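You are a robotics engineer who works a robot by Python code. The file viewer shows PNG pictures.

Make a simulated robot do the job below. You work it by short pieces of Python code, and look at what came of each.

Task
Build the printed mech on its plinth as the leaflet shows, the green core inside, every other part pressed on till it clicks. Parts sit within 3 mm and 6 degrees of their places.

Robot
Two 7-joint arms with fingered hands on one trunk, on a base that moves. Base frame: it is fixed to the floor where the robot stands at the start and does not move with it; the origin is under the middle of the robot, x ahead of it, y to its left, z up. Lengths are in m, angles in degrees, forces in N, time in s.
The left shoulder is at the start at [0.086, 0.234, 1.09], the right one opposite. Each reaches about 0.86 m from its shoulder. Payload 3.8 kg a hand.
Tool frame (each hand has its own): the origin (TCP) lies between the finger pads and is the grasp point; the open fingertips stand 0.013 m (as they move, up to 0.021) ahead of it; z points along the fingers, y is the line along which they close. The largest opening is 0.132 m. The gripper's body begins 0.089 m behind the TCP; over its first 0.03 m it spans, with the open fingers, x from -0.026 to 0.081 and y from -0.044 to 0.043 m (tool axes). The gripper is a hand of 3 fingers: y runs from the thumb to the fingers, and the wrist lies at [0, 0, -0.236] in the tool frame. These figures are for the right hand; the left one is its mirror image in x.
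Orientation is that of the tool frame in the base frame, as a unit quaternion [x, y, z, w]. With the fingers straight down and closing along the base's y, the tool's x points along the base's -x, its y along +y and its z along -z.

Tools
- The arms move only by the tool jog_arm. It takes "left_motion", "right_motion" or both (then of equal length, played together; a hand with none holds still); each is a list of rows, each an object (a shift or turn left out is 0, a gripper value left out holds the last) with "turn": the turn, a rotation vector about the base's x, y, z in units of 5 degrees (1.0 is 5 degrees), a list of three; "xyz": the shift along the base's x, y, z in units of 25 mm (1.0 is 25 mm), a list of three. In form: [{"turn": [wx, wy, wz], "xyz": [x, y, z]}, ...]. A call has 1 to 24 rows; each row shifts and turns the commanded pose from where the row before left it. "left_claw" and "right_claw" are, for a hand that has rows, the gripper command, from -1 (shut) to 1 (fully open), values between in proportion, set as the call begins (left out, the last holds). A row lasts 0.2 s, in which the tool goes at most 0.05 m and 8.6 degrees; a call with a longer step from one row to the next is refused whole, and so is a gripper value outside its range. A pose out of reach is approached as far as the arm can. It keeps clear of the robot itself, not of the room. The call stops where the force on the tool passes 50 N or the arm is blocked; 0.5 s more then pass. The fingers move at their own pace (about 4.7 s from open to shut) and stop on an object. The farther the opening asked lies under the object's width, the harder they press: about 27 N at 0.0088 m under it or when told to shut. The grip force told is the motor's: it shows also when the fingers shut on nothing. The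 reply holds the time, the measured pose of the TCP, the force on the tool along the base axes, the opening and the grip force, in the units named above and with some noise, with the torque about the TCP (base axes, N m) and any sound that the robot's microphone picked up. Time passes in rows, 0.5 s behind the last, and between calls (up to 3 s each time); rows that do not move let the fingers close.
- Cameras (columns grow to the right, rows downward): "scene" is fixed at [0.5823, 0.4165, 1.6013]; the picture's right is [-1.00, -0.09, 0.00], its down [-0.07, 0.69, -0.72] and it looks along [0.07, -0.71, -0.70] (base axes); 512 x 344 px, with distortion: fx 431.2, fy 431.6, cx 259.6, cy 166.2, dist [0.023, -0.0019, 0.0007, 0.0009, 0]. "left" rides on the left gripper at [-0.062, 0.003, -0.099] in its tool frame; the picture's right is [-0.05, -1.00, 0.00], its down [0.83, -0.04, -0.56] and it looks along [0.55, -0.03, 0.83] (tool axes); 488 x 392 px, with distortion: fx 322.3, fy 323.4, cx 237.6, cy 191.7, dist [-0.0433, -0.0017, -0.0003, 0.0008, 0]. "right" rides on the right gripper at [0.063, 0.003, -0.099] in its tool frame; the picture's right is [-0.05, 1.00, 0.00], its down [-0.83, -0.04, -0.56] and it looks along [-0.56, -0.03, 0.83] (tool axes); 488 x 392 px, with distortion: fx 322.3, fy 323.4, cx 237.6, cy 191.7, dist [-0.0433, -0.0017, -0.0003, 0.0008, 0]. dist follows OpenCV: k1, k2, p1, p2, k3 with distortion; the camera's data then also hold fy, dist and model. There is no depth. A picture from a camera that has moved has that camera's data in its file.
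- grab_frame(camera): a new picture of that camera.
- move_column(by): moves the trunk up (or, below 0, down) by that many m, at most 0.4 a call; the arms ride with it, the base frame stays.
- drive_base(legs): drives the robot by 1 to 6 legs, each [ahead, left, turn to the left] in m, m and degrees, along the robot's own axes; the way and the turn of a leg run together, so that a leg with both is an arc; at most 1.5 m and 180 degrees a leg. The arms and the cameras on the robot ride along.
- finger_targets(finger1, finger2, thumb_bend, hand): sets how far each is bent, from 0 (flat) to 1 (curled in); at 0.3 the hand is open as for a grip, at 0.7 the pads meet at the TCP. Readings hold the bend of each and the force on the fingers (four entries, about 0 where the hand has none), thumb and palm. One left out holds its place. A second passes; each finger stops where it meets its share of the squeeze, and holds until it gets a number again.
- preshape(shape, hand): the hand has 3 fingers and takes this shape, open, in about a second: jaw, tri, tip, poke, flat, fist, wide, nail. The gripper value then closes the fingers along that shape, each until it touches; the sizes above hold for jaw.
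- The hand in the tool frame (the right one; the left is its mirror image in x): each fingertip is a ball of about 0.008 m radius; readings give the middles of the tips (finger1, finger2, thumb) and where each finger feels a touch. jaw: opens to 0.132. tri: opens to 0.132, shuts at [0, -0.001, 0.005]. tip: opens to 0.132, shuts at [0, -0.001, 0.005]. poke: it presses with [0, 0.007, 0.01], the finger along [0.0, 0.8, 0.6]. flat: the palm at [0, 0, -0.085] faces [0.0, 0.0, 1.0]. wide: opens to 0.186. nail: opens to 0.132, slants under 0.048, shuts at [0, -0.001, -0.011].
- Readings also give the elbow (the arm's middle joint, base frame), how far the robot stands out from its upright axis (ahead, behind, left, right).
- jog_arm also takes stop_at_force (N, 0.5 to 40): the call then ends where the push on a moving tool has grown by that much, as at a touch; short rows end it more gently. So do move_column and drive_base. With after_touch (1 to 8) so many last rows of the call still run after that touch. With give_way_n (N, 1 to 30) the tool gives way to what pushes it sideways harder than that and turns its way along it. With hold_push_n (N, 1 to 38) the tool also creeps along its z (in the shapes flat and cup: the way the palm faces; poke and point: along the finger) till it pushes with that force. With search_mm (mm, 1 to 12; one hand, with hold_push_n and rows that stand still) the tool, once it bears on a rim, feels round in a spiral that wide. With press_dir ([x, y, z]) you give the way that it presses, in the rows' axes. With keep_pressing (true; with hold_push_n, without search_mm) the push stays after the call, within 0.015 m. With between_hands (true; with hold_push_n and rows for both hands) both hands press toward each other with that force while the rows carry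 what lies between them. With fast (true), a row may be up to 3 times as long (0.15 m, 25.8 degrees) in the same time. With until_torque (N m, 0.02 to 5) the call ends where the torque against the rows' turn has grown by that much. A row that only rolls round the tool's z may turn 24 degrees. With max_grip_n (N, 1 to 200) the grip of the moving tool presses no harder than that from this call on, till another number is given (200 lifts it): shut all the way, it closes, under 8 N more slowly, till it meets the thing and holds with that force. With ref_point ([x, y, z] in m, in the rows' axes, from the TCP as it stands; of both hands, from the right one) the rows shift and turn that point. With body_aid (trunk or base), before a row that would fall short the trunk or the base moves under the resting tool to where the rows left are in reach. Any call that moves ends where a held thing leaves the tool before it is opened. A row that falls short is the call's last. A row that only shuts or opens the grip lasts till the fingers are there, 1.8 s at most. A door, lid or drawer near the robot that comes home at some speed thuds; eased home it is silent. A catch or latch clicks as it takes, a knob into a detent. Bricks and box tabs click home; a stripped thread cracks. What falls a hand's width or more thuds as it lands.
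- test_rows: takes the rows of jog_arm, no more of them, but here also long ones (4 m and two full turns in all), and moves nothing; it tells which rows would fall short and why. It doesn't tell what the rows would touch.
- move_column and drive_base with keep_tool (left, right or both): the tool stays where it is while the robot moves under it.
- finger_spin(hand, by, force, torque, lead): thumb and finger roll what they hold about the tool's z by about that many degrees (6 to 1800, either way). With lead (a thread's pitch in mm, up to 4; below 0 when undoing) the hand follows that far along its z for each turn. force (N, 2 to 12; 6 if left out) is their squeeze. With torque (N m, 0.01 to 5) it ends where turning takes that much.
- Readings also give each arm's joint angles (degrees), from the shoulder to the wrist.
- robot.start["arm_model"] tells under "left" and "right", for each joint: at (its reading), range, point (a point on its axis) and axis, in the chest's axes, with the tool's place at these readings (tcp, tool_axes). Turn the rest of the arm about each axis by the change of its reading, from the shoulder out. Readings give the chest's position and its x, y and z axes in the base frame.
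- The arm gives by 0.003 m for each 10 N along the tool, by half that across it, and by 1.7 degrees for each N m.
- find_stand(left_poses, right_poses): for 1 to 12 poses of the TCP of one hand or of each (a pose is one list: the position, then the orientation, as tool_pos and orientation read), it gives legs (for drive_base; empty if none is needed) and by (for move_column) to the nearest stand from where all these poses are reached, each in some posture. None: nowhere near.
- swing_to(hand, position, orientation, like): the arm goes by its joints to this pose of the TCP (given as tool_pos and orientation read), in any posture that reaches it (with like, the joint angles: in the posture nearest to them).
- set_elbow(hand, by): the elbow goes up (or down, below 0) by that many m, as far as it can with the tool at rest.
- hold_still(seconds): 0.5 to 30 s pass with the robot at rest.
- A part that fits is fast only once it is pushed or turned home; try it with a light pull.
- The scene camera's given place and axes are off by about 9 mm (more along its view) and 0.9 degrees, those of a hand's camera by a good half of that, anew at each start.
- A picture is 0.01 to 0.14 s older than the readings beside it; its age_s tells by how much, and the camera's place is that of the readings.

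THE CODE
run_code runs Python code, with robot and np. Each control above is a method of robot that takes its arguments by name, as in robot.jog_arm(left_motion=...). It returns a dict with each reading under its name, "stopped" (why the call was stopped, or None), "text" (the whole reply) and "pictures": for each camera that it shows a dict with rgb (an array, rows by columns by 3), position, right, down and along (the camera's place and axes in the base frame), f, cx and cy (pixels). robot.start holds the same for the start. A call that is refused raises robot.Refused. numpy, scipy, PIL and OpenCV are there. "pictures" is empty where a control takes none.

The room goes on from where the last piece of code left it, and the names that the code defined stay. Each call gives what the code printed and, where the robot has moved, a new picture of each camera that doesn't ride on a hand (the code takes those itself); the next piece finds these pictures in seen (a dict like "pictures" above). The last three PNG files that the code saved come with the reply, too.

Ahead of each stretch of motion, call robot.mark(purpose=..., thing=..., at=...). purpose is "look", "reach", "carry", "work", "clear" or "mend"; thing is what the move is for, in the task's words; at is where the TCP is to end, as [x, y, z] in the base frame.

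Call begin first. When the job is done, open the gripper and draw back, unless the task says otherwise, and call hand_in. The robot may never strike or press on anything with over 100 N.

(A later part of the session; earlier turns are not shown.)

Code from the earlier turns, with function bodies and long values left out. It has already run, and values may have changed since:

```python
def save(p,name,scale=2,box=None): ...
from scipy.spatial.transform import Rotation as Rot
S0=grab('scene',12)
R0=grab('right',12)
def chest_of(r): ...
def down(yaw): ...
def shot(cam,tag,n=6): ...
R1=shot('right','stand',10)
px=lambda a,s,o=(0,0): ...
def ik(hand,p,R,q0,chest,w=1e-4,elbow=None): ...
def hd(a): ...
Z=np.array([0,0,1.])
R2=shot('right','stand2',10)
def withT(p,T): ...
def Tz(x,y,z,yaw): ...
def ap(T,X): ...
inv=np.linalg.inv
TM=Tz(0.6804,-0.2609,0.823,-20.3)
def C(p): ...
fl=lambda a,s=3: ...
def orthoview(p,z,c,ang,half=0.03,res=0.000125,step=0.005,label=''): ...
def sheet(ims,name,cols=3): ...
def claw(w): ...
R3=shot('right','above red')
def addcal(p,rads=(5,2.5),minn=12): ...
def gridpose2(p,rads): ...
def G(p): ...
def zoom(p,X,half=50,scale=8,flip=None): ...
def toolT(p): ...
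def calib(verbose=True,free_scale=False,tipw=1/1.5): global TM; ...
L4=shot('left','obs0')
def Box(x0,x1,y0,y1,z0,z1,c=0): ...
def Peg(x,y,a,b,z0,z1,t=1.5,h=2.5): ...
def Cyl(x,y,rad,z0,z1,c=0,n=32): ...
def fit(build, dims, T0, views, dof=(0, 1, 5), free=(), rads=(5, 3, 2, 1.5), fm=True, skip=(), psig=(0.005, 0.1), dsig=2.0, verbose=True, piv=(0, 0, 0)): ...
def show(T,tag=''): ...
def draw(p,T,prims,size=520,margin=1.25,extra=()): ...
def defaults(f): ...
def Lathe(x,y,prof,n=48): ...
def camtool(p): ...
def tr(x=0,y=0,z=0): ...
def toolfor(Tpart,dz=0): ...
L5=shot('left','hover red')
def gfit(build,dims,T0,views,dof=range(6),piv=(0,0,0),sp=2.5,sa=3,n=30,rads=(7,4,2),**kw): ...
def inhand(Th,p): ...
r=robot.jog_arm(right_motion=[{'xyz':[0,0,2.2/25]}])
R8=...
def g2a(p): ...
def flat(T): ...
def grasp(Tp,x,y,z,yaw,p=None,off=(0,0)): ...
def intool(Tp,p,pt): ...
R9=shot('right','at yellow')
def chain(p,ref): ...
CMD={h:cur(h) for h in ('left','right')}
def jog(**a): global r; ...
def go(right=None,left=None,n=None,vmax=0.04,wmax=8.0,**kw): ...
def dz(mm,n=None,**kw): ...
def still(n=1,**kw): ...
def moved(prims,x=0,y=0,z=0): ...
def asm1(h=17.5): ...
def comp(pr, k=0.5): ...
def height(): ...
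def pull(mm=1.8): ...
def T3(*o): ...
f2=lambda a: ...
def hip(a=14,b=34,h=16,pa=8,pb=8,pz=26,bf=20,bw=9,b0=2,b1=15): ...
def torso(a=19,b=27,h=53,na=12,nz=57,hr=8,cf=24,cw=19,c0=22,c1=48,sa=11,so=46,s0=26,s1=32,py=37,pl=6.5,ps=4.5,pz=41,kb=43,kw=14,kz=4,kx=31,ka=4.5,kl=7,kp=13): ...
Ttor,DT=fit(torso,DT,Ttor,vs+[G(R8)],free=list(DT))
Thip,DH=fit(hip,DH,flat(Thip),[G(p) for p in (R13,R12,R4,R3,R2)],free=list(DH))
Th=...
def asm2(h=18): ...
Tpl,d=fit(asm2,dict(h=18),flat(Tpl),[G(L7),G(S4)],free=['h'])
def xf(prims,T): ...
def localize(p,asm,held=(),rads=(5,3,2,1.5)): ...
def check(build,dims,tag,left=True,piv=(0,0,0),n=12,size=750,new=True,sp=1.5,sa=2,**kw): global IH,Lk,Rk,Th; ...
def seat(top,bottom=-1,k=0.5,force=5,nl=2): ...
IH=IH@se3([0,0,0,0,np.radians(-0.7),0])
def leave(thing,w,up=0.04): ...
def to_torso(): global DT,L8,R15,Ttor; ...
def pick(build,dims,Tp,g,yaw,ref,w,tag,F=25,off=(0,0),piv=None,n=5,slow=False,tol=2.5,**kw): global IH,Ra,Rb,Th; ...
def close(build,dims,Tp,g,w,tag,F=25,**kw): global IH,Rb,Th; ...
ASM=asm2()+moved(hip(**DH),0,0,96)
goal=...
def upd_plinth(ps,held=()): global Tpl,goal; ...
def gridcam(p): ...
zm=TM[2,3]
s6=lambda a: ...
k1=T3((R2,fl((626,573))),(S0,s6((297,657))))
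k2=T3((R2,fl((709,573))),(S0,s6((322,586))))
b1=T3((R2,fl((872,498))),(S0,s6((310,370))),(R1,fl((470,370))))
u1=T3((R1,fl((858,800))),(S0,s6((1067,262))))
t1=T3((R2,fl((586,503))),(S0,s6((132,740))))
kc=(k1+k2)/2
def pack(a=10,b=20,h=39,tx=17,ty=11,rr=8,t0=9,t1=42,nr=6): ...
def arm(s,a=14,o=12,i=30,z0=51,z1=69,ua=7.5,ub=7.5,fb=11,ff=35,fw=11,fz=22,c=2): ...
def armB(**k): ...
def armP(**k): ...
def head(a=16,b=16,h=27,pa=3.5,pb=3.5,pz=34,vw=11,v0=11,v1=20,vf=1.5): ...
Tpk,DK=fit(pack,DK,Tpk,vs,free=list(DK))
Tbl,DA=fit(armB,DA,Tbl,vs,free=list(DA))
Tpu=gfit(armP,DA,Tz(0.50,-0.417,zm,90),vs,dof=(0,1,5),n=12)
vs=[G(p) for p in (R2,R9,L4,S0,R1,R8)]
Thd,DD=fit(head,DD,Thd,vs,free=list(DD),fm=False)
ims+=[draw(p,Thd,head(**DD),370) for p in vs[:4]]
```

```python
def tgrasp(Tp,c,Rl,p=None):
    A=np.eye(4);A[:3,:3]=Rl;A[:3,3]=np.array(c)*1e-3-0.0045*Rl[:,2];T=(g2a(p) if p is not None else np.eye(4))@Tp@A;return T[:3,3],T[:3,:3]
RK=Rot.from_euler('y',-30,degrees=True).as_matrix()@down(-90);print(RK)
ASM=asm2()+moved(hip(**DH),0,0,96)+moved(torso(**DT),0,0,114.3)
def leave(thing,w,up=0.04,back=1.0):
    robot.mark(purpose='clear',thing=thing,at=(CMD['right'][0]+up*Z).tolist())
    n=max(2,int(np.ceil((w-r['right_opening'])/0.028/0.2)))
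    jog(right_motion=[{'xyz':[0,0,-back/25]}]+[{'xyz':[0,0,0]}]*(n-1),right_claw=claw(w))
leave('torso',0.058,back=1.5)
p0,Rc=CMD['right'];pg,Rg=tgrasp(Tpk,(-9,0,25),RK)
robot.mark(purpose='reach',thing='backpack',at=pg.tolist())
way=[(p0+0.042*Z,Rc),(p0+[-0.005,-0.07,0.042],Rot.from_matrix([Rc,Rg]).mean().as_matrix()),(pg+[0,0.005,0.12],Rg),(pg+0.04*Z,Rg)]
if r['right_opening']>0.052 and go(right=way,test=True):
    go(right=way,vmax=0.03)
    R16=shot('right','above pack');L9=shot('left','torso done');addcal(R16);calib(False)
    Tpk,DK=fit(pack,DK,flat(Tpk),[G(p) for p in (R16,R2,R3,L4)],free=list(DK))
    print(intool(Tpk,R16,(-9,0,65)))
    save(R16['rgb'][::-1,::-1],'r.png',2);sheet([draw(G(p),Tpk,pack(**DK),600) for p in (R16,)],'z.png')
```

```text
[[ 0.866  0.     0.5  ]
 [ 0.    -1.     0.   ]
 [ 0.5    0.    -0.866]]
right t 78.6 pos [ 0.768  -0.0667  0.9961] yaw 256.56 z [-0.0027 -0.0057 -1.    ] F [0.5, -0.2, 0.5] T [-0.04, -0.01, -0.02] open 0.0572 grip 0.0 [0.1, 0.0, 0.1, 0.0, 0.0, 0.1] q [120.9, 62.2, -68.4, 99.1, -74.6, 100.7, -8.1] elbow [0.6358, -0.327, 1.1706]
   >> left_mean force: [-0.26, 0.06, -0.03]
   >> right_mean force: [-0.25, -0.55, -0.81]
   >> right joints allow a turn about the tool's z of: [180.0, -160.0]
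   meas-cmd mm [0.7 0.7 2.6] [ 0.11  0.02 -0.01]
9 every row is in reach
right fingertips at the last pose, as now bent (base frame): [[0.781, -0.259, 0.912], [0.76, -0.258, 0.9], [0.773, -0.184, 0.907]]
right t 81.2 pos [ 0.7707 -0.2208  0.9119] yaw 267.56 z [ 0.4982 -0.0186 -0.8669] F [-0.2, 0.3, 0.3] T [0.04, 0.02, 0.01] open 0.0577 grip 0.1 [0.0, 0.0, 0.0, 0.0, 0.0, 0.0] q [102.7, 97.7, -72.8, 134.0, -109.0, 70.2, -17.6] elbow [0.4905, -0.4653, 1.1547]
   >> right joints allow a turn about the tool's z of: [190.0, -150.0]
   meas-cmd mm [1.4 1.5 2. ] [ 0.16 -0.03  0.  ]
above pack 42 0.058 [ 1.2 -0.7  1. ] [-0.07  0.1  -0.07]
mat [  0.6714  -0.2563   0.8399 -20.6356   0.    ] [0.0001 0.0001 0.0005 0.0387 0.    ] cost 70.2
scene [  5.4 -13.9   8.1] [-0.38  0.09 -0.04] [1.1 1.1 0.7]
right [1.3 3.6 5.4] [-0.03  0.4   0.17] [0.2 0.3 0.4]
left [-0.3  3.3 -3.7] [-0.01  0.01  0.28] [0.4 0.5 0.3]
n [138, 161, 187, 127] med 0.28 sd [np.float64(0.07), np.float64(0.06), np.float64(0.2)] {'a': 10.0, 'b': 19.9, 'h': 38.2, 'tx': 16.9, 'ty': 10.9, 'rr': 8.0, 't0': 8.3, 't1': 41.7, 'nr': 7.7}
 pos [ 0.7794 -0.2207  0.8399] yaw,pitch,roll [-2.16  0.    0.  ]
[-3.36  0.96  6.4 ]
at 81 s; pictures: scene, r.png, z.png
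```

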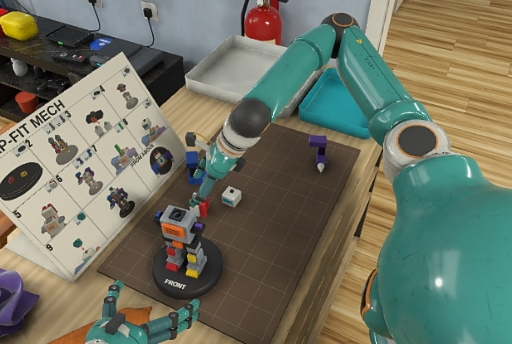

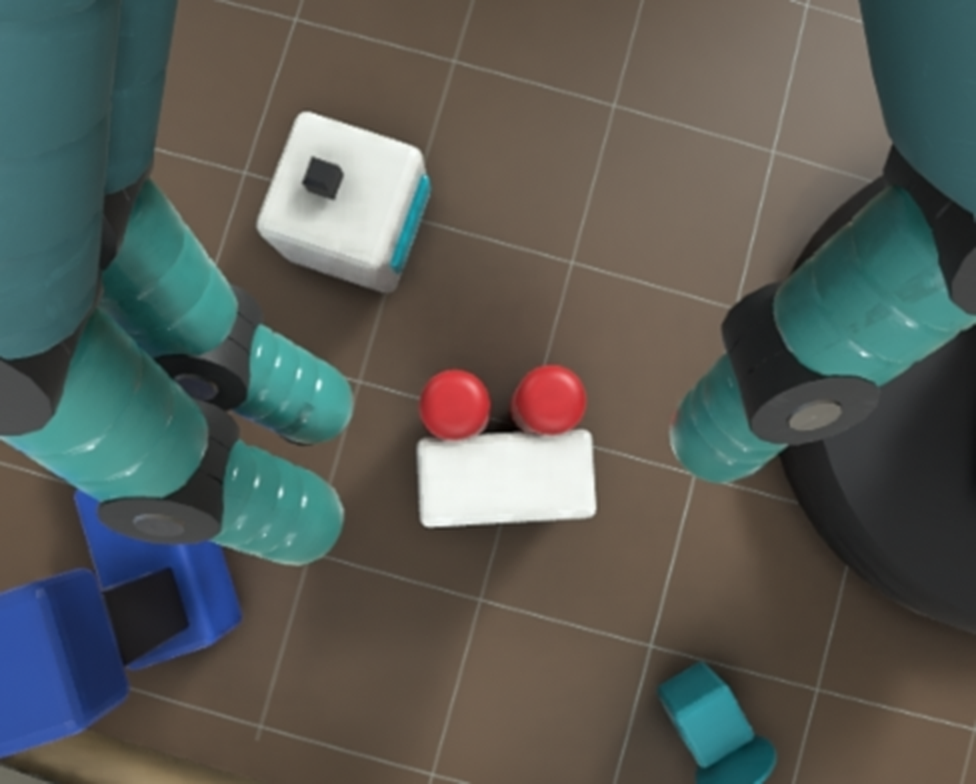

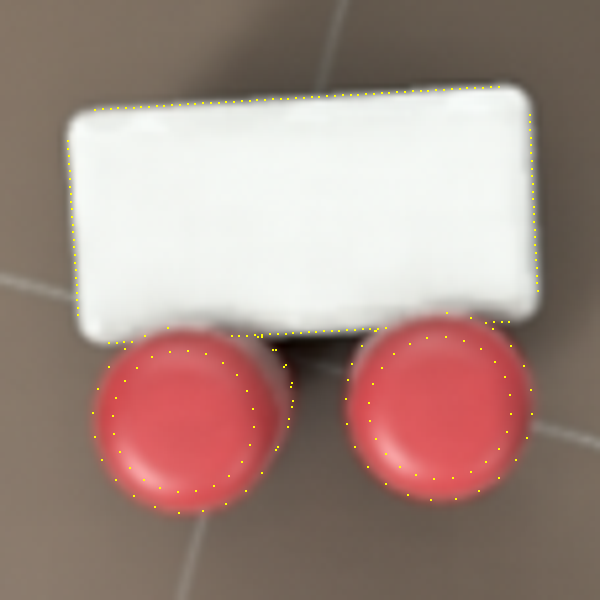

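```python
RK=Rot.from_euler('y',-35,degrees=True).as_matrix()@down(-90)
go(right=tgrasp(Tpk,(-8,0,24),RK,R16),n=5)
Ra=shot('right','at pack');addcal(Ra);calib(False)
Tpk,_=fit(pack,DK,flat(Tpk),[G(Ra)]);e=intool(Tpk,Ra,(-8,0,24));print(e)
print('tips in part',(ap(inv(g2a(Ra)@Tpk)@toolT(Ra),r['right_fingertips'])*1e3).round(1))
if abs(e-[0,0,4.5]).max()<2.5:
    close(pack,DK,Tpk,(-8,0,24),0.030,'pack',F=22)
    print('tips in part',(ap(inv(IH),r['right_fingertips'])*1e3).round(1))
```

```text
right t 82.5 pos [ 0.7694 -0.2216  0.8698] yaw 268.07 z [ 0.5721 -0.014  -0.8201] F [0.3, -0.2, -0.3] T [0.01, -0.01, -0.01] open 0.0577 grip 0.0 [0.1, 0.1, 0.1, 0.1, 0.1, 0.1] q [94.9, 97.3, -75.4, 137.9, -125.3, 64.8, -9.1] elbow [0.4884, -0.4694, 1.1421]
   >> right joints allow a turn about the tool's z of: [180.0, -160.0]
   meas-cmd mm [ 0.6 -1.   3.6] [ 0.24 -0.01  0.38]
at pack 19 0.052 [0.5 1.3 0.2] [-0.17  0.01 -0.12]
mat [  0.6714  -0.2563   0.8398 -20.6242   0.    ] [0.0001 0.0001 0.0005 0.0376 0.    ] cost 74.2
scene [  5.6 -13.8   8.3] [-0.38  0.08 -0.05] [1.1 1.1 0.7]
right [1.2 3.5 5.5] [-0.03  0.41  0.17] [0.2 0.3 0.4]
left [-0.3  3.3 -3.6] [-0.01  0.02  0.28] [0.4 0.5 0.3]
n [161] med 0.32 sd [np.float64(0.04), np.float64(0.05), np.float64(0.17)] {}
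 pos [ 0.7792 -0.2208  0.8398] yaw,pitch,roll [-2.19  0.    0.  ]
[-2.08  0.66  6.5 ]
tips in part [[  3.6 -36.4  33.6]
 [-16.3 -36.2  19.7]
 [ -7.9  38.8  27.3]]
right t 83.8 pos [ 0.7695 -0.2215  0.8699] yaw 268.07 z [ 0.5721 -0.014  -0.8201] F [-0.1, -0.2, -0.2] T [0.01, -0.02, -0.02] open 0.0357 grip 19.1 [9.7, 9.2, 0.0, 0.0, 19.0, 0.0] q [94.9, 97.3, -75.4, 137.9, -125.3, 64.9, -9.1] elbow [0.4884, -0.4694, 1.1421]
   >> left_mean force: [0.03, -0.01, -0.09]
   >> right_mean force: [-0.26, 0.18, 0.0]
   >> right_touch: [[0.0107, 0.0203, 0.0053], [-0.0109, 0.0203, 0.0045], [-0.0005, -0.0191, 0.003]]
   >> right joints allow a turn about the tool's z of: [180.0, -160.0]
   meas-cmd mm [ 0.6 -1.1  3.6] [ 0.22 -0.01  0.38]
[[0.0118, 0.0261, 0.005], [-0.0118, 0.0251, 0.0053], [-0.0001, -0.0251, 0.0026]]
scores [94, 94, 94, 94, 94, 94, 94, 94, 94, 94, 94, 94]
n [137] med 0.19 sd [np.float64(0.06), np.float64(0.07), np.float64(0.21), np.float64(0.3), np.float64(0.24), np.float64(0.17)] {}
 pos [ 0.7791 -0.221   0.84  ] yaw,pitch,roll [-1.28 -0.06  0.69]
moved by grip pos [-0.0002 -0.0002  0.0002] yaw,pitch,roll [ 0.92 -0.06  0.69]
tips in part [[  2.1 -25.6  33.2]
 [-17.  -24.6  19.4]
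 [ -8.6  25.6  27.9]]
at 84 s; pictures: scene, g.png
```

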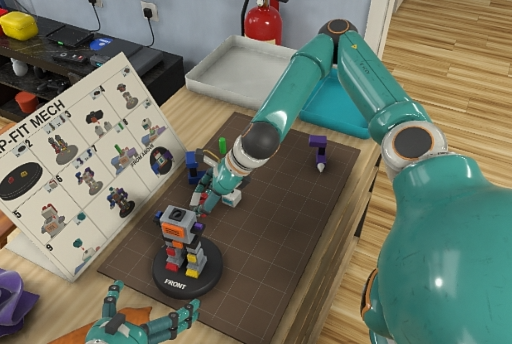

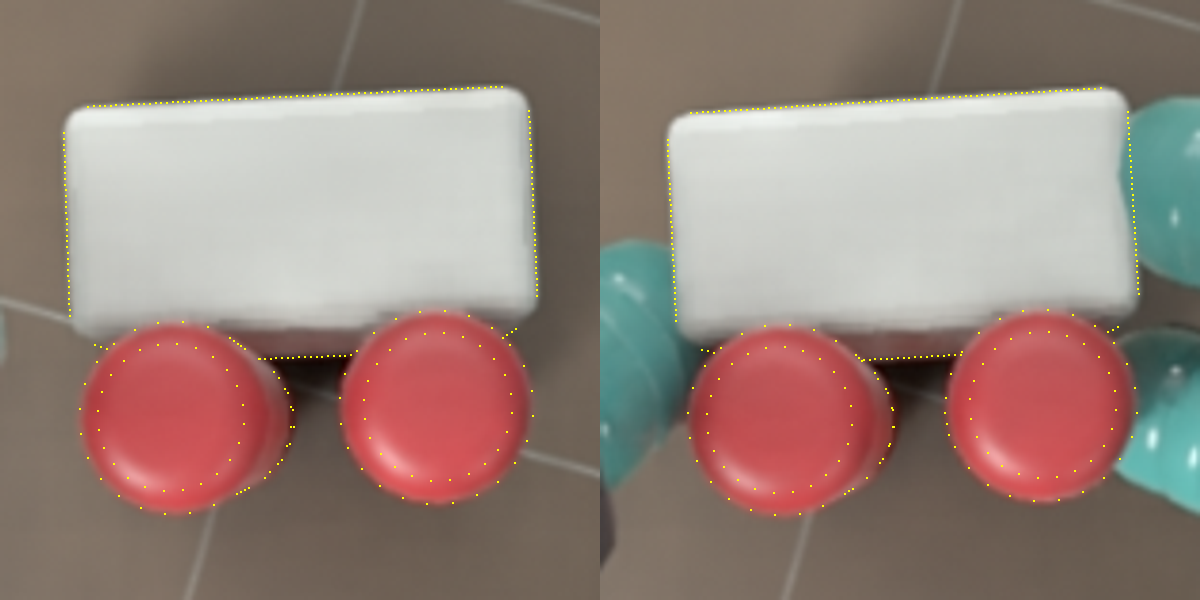

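```python
Tpl=flat(Tpl);goal=Tpl@tr(-30.5,0,120.8)
p0,Rc=CMD['right'];pe,Re=toolfor(goal@tr(-6),16)
robot.mark(purpose='carry',thing='backpack',at=toolfor(goal)[0].tolist())
mix=lambda A,B,f:Rot.from_rotvec(f*Rot.from_matrix(B@A.T).as_rotvec()).as_matrix()@A
way=[(p0+0.06*Z,Rc),(p0+[-0.02,0.025,0.135],mix(Rc,Re,0.55)),toolfor(goal@tr(-25),22),(pe,Re)]
if go(right=way,test=True):
    go(right=way,vmax=0.025)
    check(pack,DK,'pack behind',piv=(-8,0,28),n=20,left=False)
    save(Rk['rgb'],'r.png',2)
```

```text
13 every row is in reach
right fingertips at the last pose, as now bent (base frame): [[0.786, -0.11, 1.012], [0.781, -0.129, 0.998], [0.734, -0.108, 1.006]]
right t 87.1 pos [ 0.7564 -0.1163  1.0089] yaw 346.24 z [ 0.139   0.5577 -0.8183] F [-0.3, -0.9, -0.8] T [0.0, -0.03, 0.01] open 0.0352 grip 16.8 [8.2, 7.9, 0.0, 0.0, 16.0, 0.0] q [111.0, 94.2, -68.8, 113.8, -56.2, 63.7, -120.1] elbow [0.51, -0.4541, 1.1669]
   >> right_touch: [[0.0117, 0.0207, 0.0047], [-0.0106, 0.0186, 0.005], [0.0, -0.0198, 0.0039]]
   >> right joints allow a turn about the tool's z of: [300.0, -50.0]
   meas-cmd mm [-0.7 -1.7  1.4] [ 0.19  0.04 -0.01]
 loc right 292 75 0.27 [-1.1 -0.6  0.2] [0.54 0.12 0.  ]
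 loc left 538 0 0.37 [-0.3 -0.1 -1. ] [ 0.03  0.   -0.04]
scores [91, 90, 90, 90, 89, 89, 89, 89, 74, 72, 70, 65]
n [135] med 0.23 sd [np.float64(0.07), np.float64(0.06), np.float64(0.25), np.float64(0.25), np.float64(0.33), np.float64(0.18)] {}
 pos [ 0.7591 -0.1069  0.9782] yaw,pitch,roll [76.58 -0.49 -0.09]
right only pos [-0.0076  0.0003  0.0176] yaw,pitch,roll [ 0.05 -0.49 -0.09]
REL GOAL pos [-0.0076  0.0003  0.0176] yaw,pitch,roll [ 0.05 -0.49 -0.09]
at 87 s; pictures: scene, z.png, r.png
```

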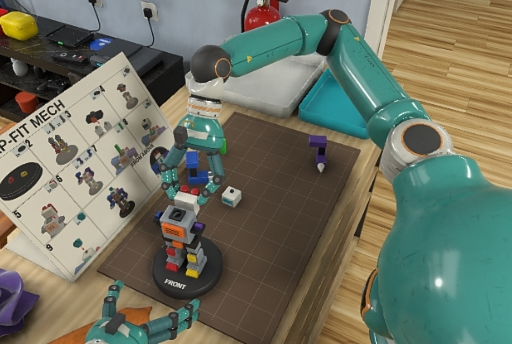

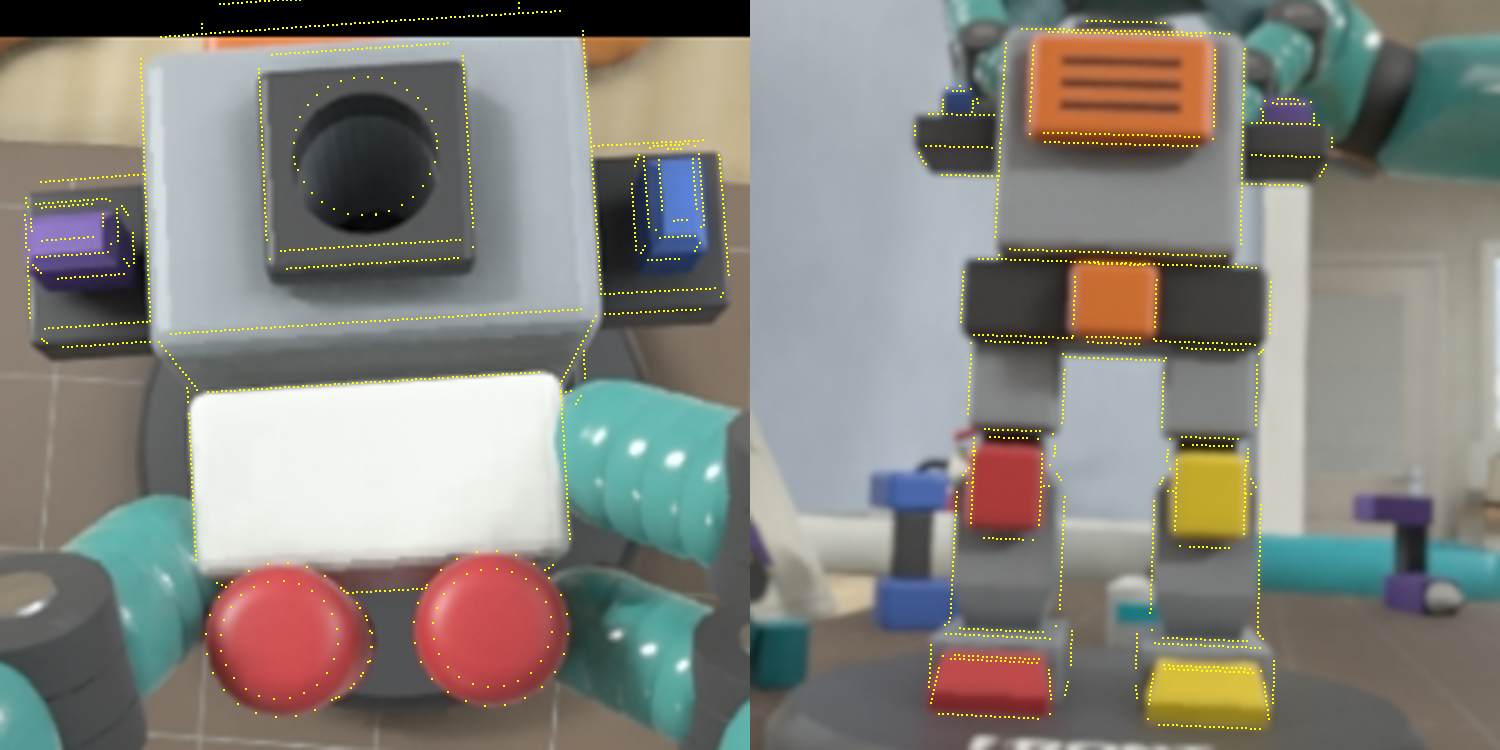

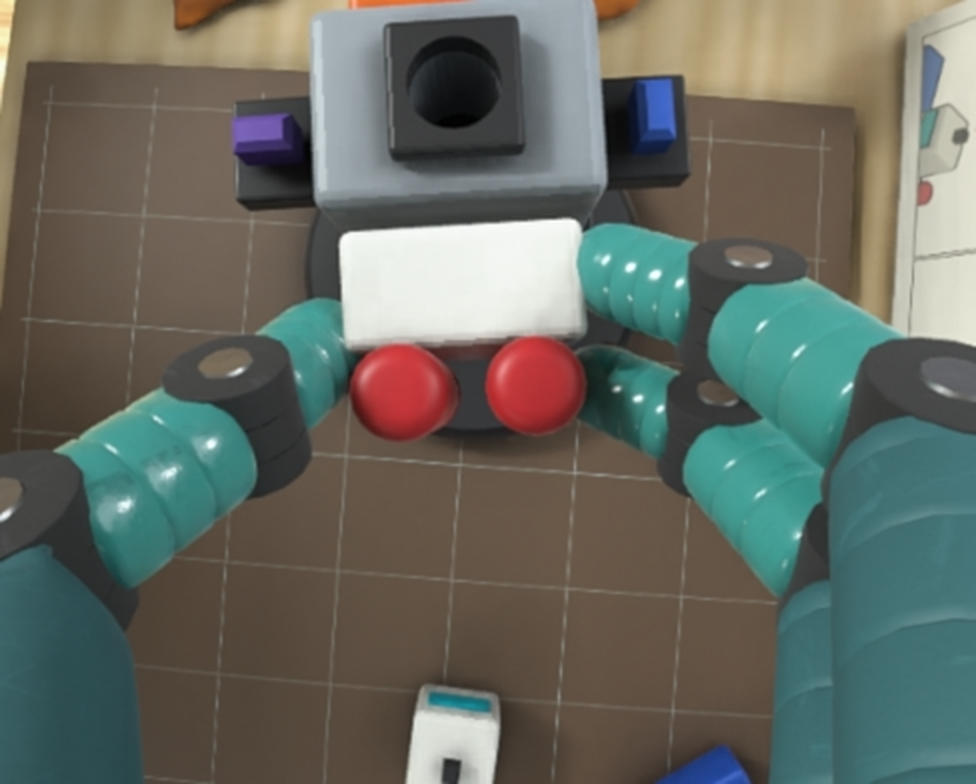

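```python
def locate(p,held=(),n=10,ref=True):
    global Tpl,goal
    p['Tbest']=gridpose2(C(p),(4,2.5))[0]
    prims=list(ASM)+list(held);rel=inv(Tpl)@goal;old=Tpl.copy();skip=list(range(len(ASM),len(prims)))
    T=gfit(lambda:prims,{},flat(Tpl),[G(p)],dof=(0,1,5),skip=skip,sp=1.5,sa=0.5,n=n)
    Tpl,_=fit(lambda:prims,{},T,[G(p)],dof=(0,1,2,5),skip=skip,rads=(2,1.5),psig=(0.002,0.002,0.0003,1,1,0.02),verbose=False)
    goal=Tpl@rel;show(inv(old)@Tpl,'plinth change')
def check(build,dims,tag,left=True,piv=(0,0,0),n=12,size=750,new=True,sp=1.5,sa=2,**kw):
    global IH,Rk,Lk,Th
    if new: Rk=shot('right',tag,4);Lk=shot('left',tag,4)
    prims=build(**dims);held=xf(prims,inv(Tpl)@toolT(Rk)@IH)
    locate(Rk,held);localize(Lk,ASM,held)
    Th=gfit(build,dims,toolT(Rk)@IH,[G(Rk)],piv=piv,sp=sp,sa=sa,n=n,rads=(5,3,2),**kw);show(inv(goal)@Th,'right only')
    if left: Th,_=fit(build,dims,Th,[G(Rk),G(Lk)],dof=range(6),piv=piv,rads=(3,2,1.5),verbose=False,**kw)
    IH=inhand(Th,Rk);show(inv(goal)@Th,'REL GOAL')
    al=ASM[15:]+xf(prims,inv(Tpl)@Th)
    sheet([draw(G(Rk),Tpl,al,size,1.05),draw(G(Lk),Tpl,al,size,1.05)],'z.png')
check(pack,DK,'',piv=(-8,0,28),n=10,left=False,new=False)
Rtop=Rk
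T,d=fit(torso,DT,Tpl@tr(z=114.3),[G(Rk)],dof=range(6),free=['py','pl','ps','so'],skip=(8,9),piv=(0,0,50));show(inv(Tpl)@T)
```

```text
scores [254, 254, 254, 254, 254, 254, 253, 135, 133, 130]
n [390] med 0.24 sd [np.float64(0.03), np.float64(0.03), np.float64(0.07)] {}
 pos [ 0.7685 -0.0702  0.8398] yaw,pitch,roll [76.38  0.    0.  ]
plinth change pos [-0.0002 -0.0002 -0.0001] yaw,pitch,roll [-0.14  0.    0.  ]
 loc left 541 0 0.36 [-0.1 -0.3 -1. ] [ 0.05  0.01 -0.04]
scores [90, 89, 73, 70, 46, 41, 34, 27, 27, 22]
n [137] med 0.22 sd [np.float64(0.07), np.float64(0.05), np.float64(0.24), np.float64(0.24), np.float64(0.32), np.float64(0.18)] {}
 pos [ 0.7598 -0.1054  0.9783] yaw,pitch,roll [76.62  0.03 -0.02]
right only pos [-0.0058  0.0002  0.0178] yaw,pitch,roll [ 0.24  0.03 -0.02]
REL GOAL pos [-0.0058  0.0002  0.0178] yaw,pitch,roll [ 0.24  0.03 -0.02]
n [357] med 0.19 sd [np.float64(0.09), np.float64(0.04), np.float64(0.17), np.float64(0.14), np.float64(0.2), np.float64(0.09)] {'py': 39.1, 'pl': 6.1, 'ps': 3.6, 'so': 47.4}
 pos [ 0.7684 -0.0699  0.954 ] yaw,pitch,roll [76.45 -0.3   0.18]
 pos [0.0003 0.0001 0.1142] yaw,pitch,roll [ 0.07 -0.3   0.18]
at 87 s; pictures: z.png
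```

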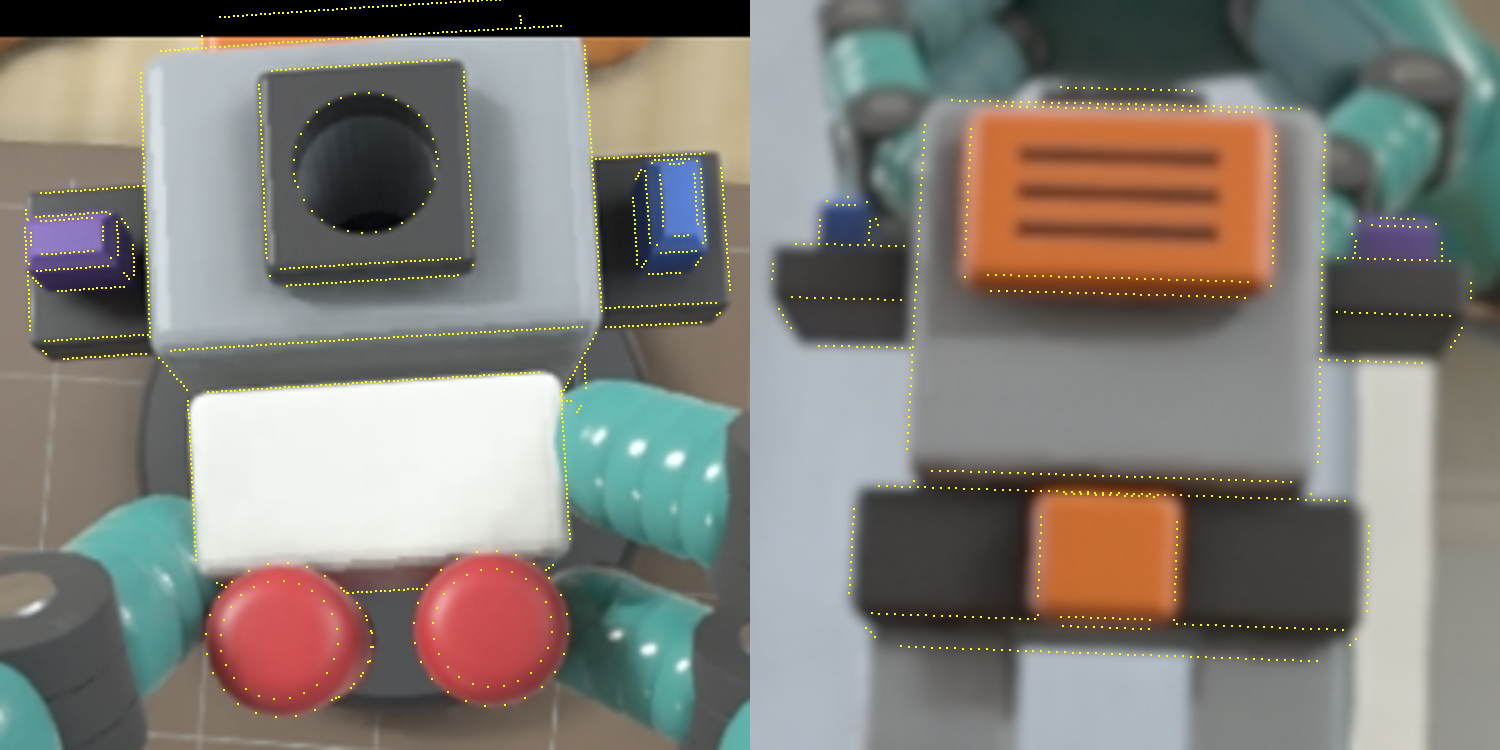

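```python
go(right=comp(toolfor(goal,12),0.5),n=3)
check(pack,DK,'pack over peg',piv=(-8,0,28),n=10,left=False)
e=(inv(goal)@Th)[:3,3]*1e3
def snapped(): return 'snap' in r['text'] or 'click' in r['text']
if abs(e[:2]).max()<1.5:
    robot.mark(purpose='work',thing='backpack',at=toolfor(goal)[0].tolist())
    seat(11,k=0.7,nl=1)
    if height()<4 and not snapped(): dz(-5,stop_at_force=16)
    check(pack,DK,'pack pressed',piv=(-8,0,28),n=10,left=False)
```

```text
right t 88.0 pos [ 0.7596 -0.1114  1.0052] yaw 346.01 z [ 0.1437  0.5557 -0.8188] F [-0.8, -0.1, -0.6] T [0.01, -0.02, -0.01] open 0.0352 grip 16.3 [8.3, 7.9, 0.1, 0.0, 16.1, 0.0] q [110.8, 93.5, -69.0, 114.0, -57.0, 63.0, -119.5] elbow [0.5141, -0.4523, 1.1663]
   >> right_touch: [[0.011, 0.02, 0.0054], [-0.0117, 0.0191, 0.0047], [-0.0004, -0.0203, 0.0043]]
   >> right joints allow a turn about the tool's z of: [300.0, -50.0]
   meas-cmd mm [-0.4 -0.3  2.7] [ 0.03 -0.06  0.26]
scores [267, 267, 267, 267, 267, 267, 267, 267, 125, 75]
n [418] med 0.31 sd [np.float64(0.03), np.float64(0.03), np.float64(0.08)] {}
 pos [ 0.7685 -0.0703  0.8398] yaw,pitch,roll [76.43  0.    0.  ]
plinth change pos [-0.     -0.0001 -0.0002] yaw,pitch,roll [0.04 0.   0.  ]
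 loc left 539 0 0.38 [ 0.  -0.5 -1.1] [ 0.1   0.01 -0.04]
scores [95, 87, 79, 72, 69, 65, 63, 58, 55, 37]
n [131] med 0.16 sd [np.float64(0.06), np.float64(0.05), np.float64(0.22), np.float64(0.24), np.float64(0.21), np.float64(0.17)] {}
 pos [ 0.7615 -0.1011  0.9748] yaw,pitch,roll [76.56 -0.02 -0.03]
right only pos [-0.0012 -0.0004  0.0145] yaw,pitch,roll [ 0.14 -0.02 -0.03]
REL GOAL pos [-0.0012 -0.0004  0.0145] yaw,pitch,roll [ 0.14 -0.02 -0.03]
right t 90.1 pos [ 0.7588 -0.1112  0.9961] yaw 346.01 z [ 0.1437  0.5557 -0.8188] F [0.4, 0.5, 0.9] T [0.01, 0.0, 0.01] open 0.0352 grip 17.3 [8.1, 8.1, 0.0, 0.0, 16.4, 0.0] q [109.6, 93.5, -69.1, 114.7, -57.7, 61.8, -119.5] elbow [0.5142, -0.4508, 1.1651]
   >> right_touch: [[0.0113, 0.0195, 0.0044], [-0.0111, 0.0187, 0.0045], [0.0001, -0.0202, 0.0049]]
   >> right joints allow a turn about the tool's z of: [300.0, -50.0]
   >> stopped in row 8 (right hand): the force on the tool changed by as much as was asked; the commanded pose now lies on the row's line, as far along as the tool got
   meas-cmd mm [-0.7 -1.3  6.2] [ 0.08 -0.04  0.16]
height 5.2
scores [245, 245, 245, 245, 245, 245, 245, 158, 127, 126]
n [410] med 0.32 sd [np.float64(0.03), np.float64(0.04), np.float64(0.06)] {}
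 pos [ 0.7686 -0.07    0.8398] yaw,pitch,roll [76.4  0.   0. ]
plinth change pos [0.0002 0.0001 0.0001] yaw,pitch,roll [-0.04  0.    0.  ]
 loc left 545 0 0.39 [-0.1 -0.3 -1.2] [ 0.06  0.01 -0.06]
scores [95, 72, 70, 69, 67, 58, 47, 41, 31, 25]
n [139] med 0.18 sd [np.float64(0.05), np.float64(0.06), np.float64(0.21), np.float64(0.27), np.float64(0.22), np.float64(0.18)] {}
 pos [ 0.761  -0.1001  0.9657] yaw,pitch,roll [76.52  0.07 -0.04]
right only pos [-0.0005  0.0003  0.0053] yaw,pitch,roll [ 0.14  0.07 -0.04]
REL GOAL pos [-0.0005  0.0003  0.0053] yaw,pitch,roll [ 0.14  0.07 -0.04]
at 90 s; pictures: scene, z.png
```

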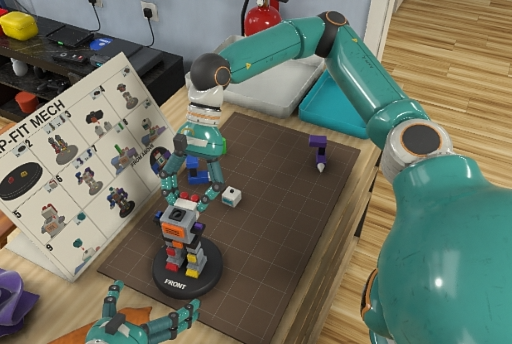

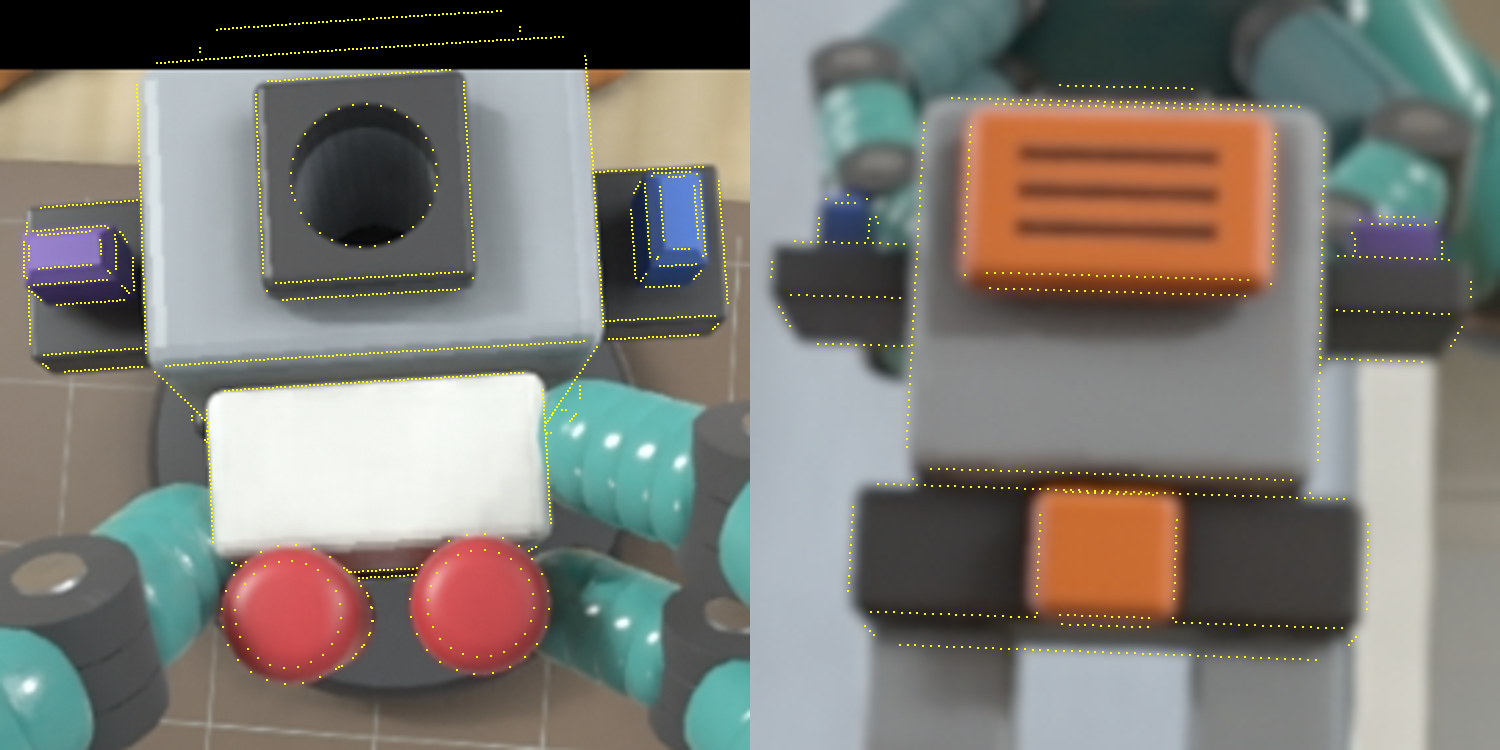

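```python
dz(-8,stop_at_force=16)
check(pack,DK,'pack pressed',piv=(-8,0,28),n=10,left=False)
sheet([draw(G(p),Ttor,torso(**DT)[8:],500,1.6) for p in (R8,L5,R1)],'o.png')
```

```text
right t 92.0 pos [ 0.7576 -0.1104  0.9904] yaw 345.9 z [ 0.1459  0.559  -0.8162] F [-2.5, -1.1, 6.2] T [0.03, 0.08, 0.03] open 0.0356 grip 17.1 [8.1, 7.7, 0.0, 0.1, 17.8, 0.0] q [108.8, 93.4, -69.2, 114.8, -58.0, 60.9, -120.0] elbow [0.5136, -0.453, 1.1642]
   >> right_touch: [[0.0112, 0.0199, 0.0045], [-0.0105, 0.02, 0.0053], [-0.0007, -0.0204, 0.0043]]
   >> right joints allow a turn about the tool's z of: [300.0, -50.0]
   >> heard: snap
   meas-cmd mm [1.2 0.7 2.3] [ 0.11 -0.05  0.12]
scores [244, 244, 244, 244, 244, 244, 148, 139, 130, 81]
n [424] med 0.35 sd [np.float64(0.03), np.float64(0.03), np.float64(0.06)] {}
 pos [ 0.7686 -0.0704  0.8398] yaw,pitch,roll [76.42  0.    0.  ]
plinth change pos [-0.0003 -0.0002  0.    ] yaw,pitch,roll [0.01 0.   0.  ]
 loc left 550 0 0.39 [ 0.2  0.2 -0.6] [ 0.02  0.02 -0.02]
scores [93, 93, 93, 74, 74, 69, 56, 54, 44, 42]
n [139] med 0.23 sd [np.float64(0.05), np.float64(0.06), np.float64(0.22), np.float64(0.32), np.float64(0.2), np.float64(0.19)] {}
 pos [ 0.7613 -0.1003  0.9605] yaw,pitch,roll [76.64 -0.27 -0.02]
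right only pos [-0.0004  0.0001  0.    ] yaw,pitch,roll [ 0.24 -0.27 -0.02]
REL GOAL pos [-0.0004  0.0001  0.    ] yaw,pitch,roll [ 0.24 -0.27 -0.02]
at 92 s; pictures: scene, z.png, o.png
```

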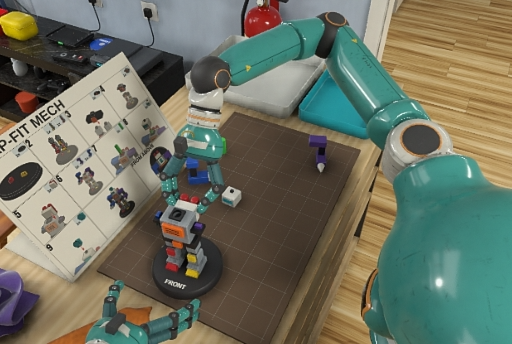

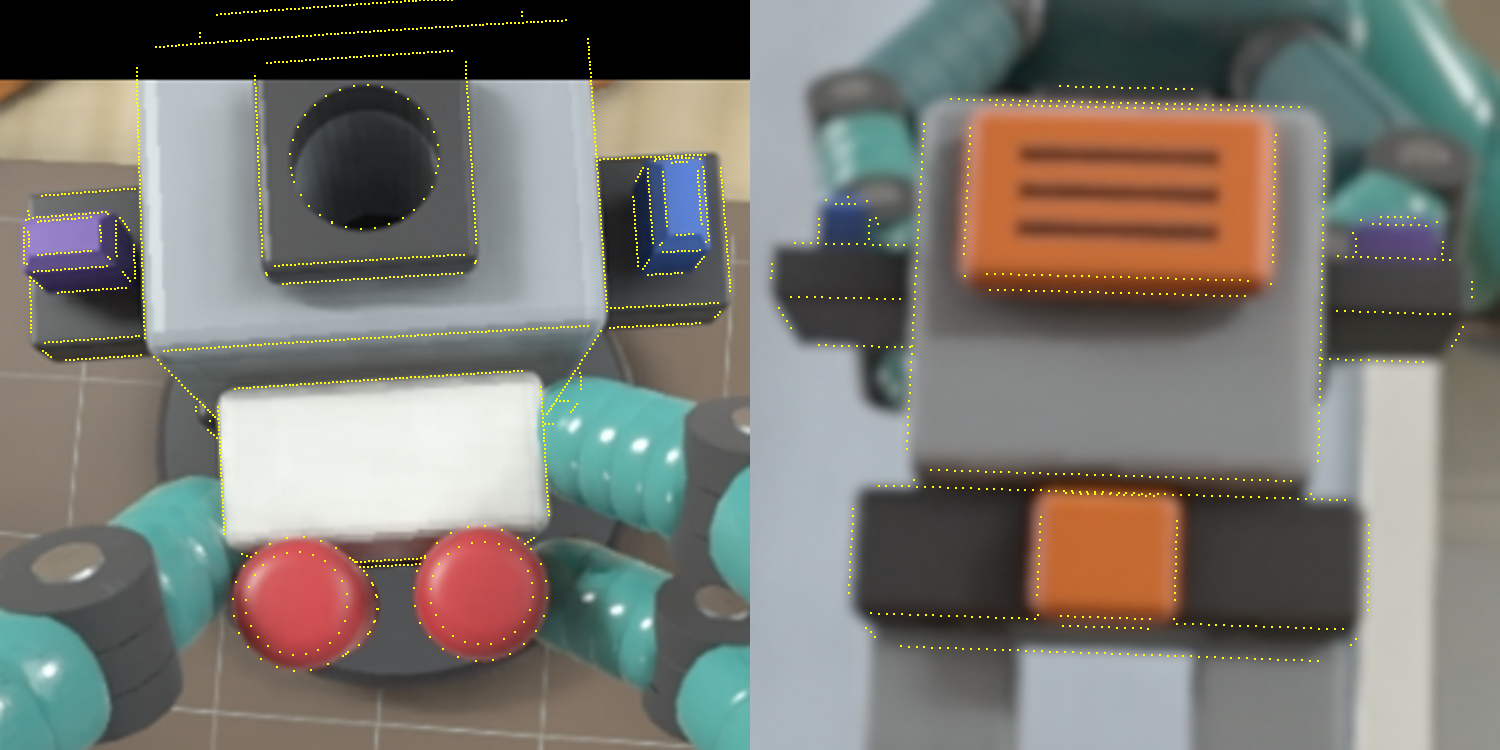

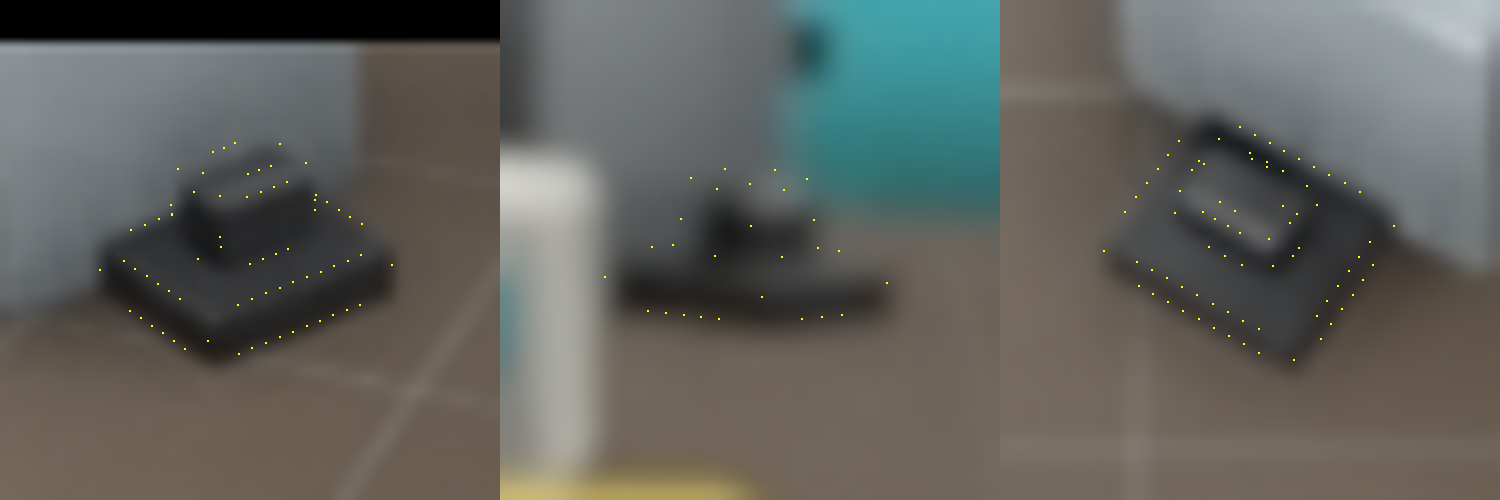

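```python
def pull(mm=2.5):
    d=max(r['right_wrist_force'][2],0)*0.4;dz(d+mm,n=3);print('height',round(height(),1))
    return r['right_wrist_force'][2]<-1.2 and height()<2.5
ok=pull(2.5)
ASM=ASM+moved(pack(**DK),-30.8,0,120.8)
def way_blue():
    p0,Rc=CMD['right'];pg,Rg=grasp(flat(Tbl),0,12,66,180)
    return pg,[(p0+0.02*Z-0.025*hd(76.5),Rc),(p0+[0.005,-0.10,0.03],mix(Rc,Rg,0.4)),(pg+0.07*Z,Rg),(pg+0.035*Z,Rg)]
go(right=way_blue()[1]+[grasp(flat(Tbl),0,12,66,180)],test=True)
print(ik('right',*grasp(flat(Tbl),0,12,66,180),np.array(r['right_joint angles']),chest_of(r)))
```

```text
right t 92.8 pos [ 0.7588 -0.1097  0.9919] yaw 345.9 z [ 0.1419  0.5558 -0.8191] F [-1.4, -2.0, -0.7] T [-0.01, 0.05, -0.03] open 0.0356 grip 16.5 [8.1, 7.6, 0.0, 0.0, 17.3, 0.0] q [109.0, 93.2, -69.1, 114.6, -58.0, 61.4, -119.7] elbow [0.5113, -0.4515, 1.1617]
   >> right_touch: [[0.0107, 0.0195, 0.0049], [-0.011, 0.019, 0.005], [0.0003, -0.0199, 0.0039]]
   >> right joints allow a turn about the tool's z of: [300.0, -50.0]
   meas-cmd mm [ 1.   1.3 -2.4] [0.   0.17 0.07]
height 0.3
10 every row is in reach
right fingertips at the last pose, as now bent (base frame): [[0.831, -0.304, 0.9], [0.836, -0.328, 0.901], [0.784, -0.329, 0.902]]
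(array([ 108.2289,   89.4065,  -79.3516,   92.0479,  -78.163 ,   87.035 ,
       -165.5665]), np.float64(6.709980028690989e-06), array([ 0.5335, -0.4433,  1.1515]))
at 93 s; pictures: scene
```

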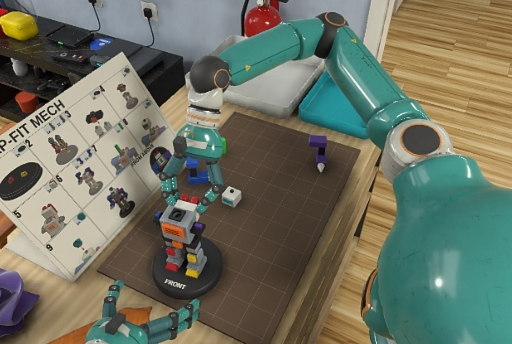

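```python
dz(1.8,n=2);print(height())
if r['right_wrist_force'][2]<-1.2 and height()<2:
    leave('backpack',0.05,back=1.5)
    pg,way=way_blue()
    robot.mark(purpose='reach',thing='blue arm',at=pg.tolist())
    go(right=way,vmax=0.03)
    R17=shot('right','above blue');addcal(R17);calib(False)
    Tbl,DA=fit(armB,DA,flat(Tbl),[G(p) for p in (R17,R16,R15,R3,R2,L4)],free=list(DA))
    print(intool(Tbl,R17,(0,12,66)))
    save(R17['rgb'][::-1,::-1],'r.png',2);sheet([draw(G(p),Tbl,armB(**DA),600) for p in (R17,R15)],'z.png')
```

```text
right t 93.3 pos [ 0.7593 -0.1099  0.9918] yaw 345.9 z [ 0.1419  0.5558 -0.8191] F [-0.3, 1.2, -6.9] T [-0.02, 0.02, 0.02] open 0.0354 grip 16.8 [7.6, 7.7, 0.0, 0.0, 15.9, 0.1] q [109.0, 93.2, -69.0, 114.7, -58.0, 61.6, -119.5] elbow [0.5113, -0.4515, 1.1617]
   >> right_touch: [[0.0109, 0.0192, 0.005], [-0.0106, 0.0187, 0.0053], [-0.0005, -0.0199, 0.0042]]
   >> right joints allow a turn about the tool's z of: [300.0, -50.0]
   meas-cmd mm [ 1.5  1.  -2.5] [-0.14  0.18  0.15]
1.970728419498101
right t 94.3 pos [ 0.7586 -0.112   0.9936] yaw 345.85 z [ 0.1445  0.5554 -0.8189] F [-0.1, -0.5, -0.1] T [0.0, 0.02, 0.01] open 0.0486 grip 0.0 [0.1, 0.1, 0.0, 0.1, 0.0, 0.0] q [109.0, 93.4, -68.8, 114.6, -57.9, 61.5, -119.7] elbow [0.5121, -0.4523, 1.1599]
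   >> left_mean force: [-0.36, -0.17, -0.11]
   >> right_mean force: [-0.35, 0.25, -0.96]
   >> right joints allow a turn about the tool's z of: [300.0, -50.0]
   meas-cmd mm [ 1.  -0.8 -0.4] [-0.   -0.09  0.02]
right t 96.9 pos [ 0.8086 -0.3214  0.9395] yaw 14.54 z [ 0.0004 -0.0028 -1.    ] F [-0.1, -0.3, 0.9] T [0.01, 0.0, 0.02] open 0.0495 grip 0.1 [0.0, 0.0, 0.0, 0.0, 0.0, 0.0] q [107.3, 88.7, -72.2, 90.1, -78.6, 93.6, -165.3] elbow [0.5361, -0.4411, 1.1524]
   >> right joints allow a turn about the tool's z of: [340.0, 0.0]
   meas-cmd mm [ 0.5 -0.1 -0.6] [ 0.01  0.03 -0.25]
above blue 37 0.041 [ 0.   1.  -0.5] [-0.08 -0.14  0.03]
mat [  0.6714  -0.2564   0.8398 -20.6444   0.    ] [0.0001 0.0001 0.0005 0.0355 0.    ] cost 77.0
scene [  5.4 -13.8   8.3] [-0.38  0.1  -0.04] [1.1 1.1 0.7]
right [1.3 3.4 5.5] [-0.03  0.41  0.18] [0.2 0.3 0.4]
left [-0.2  3.2 -3.6] [-0.01  0.    0.29] [0.4 0.5 0.3]
n [170, 121, 136, 108, 78, 59] med 0.19 sd [np.float64(0.05), np.float64(0.07), np.float64(0.15)] {'a': 13.9, 'o': 8.7, 'i': 33.4, 'z0': 53.0, 'z1': 68.8, 'ua': 7.7, 'ub': 8.0, 'fb': 14.1, 'ff': 34.0, 'fw': 11.9, 'fz': 22.0, 'c': 0.6}
 pos [ 0.8038 -0.311   0.8398] yaw,pitch,roll [-166.55    0.      0.  ]
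[-0.39 -1.3  34.08]
at 97 s; pictures: scene, r.png, z.png
```

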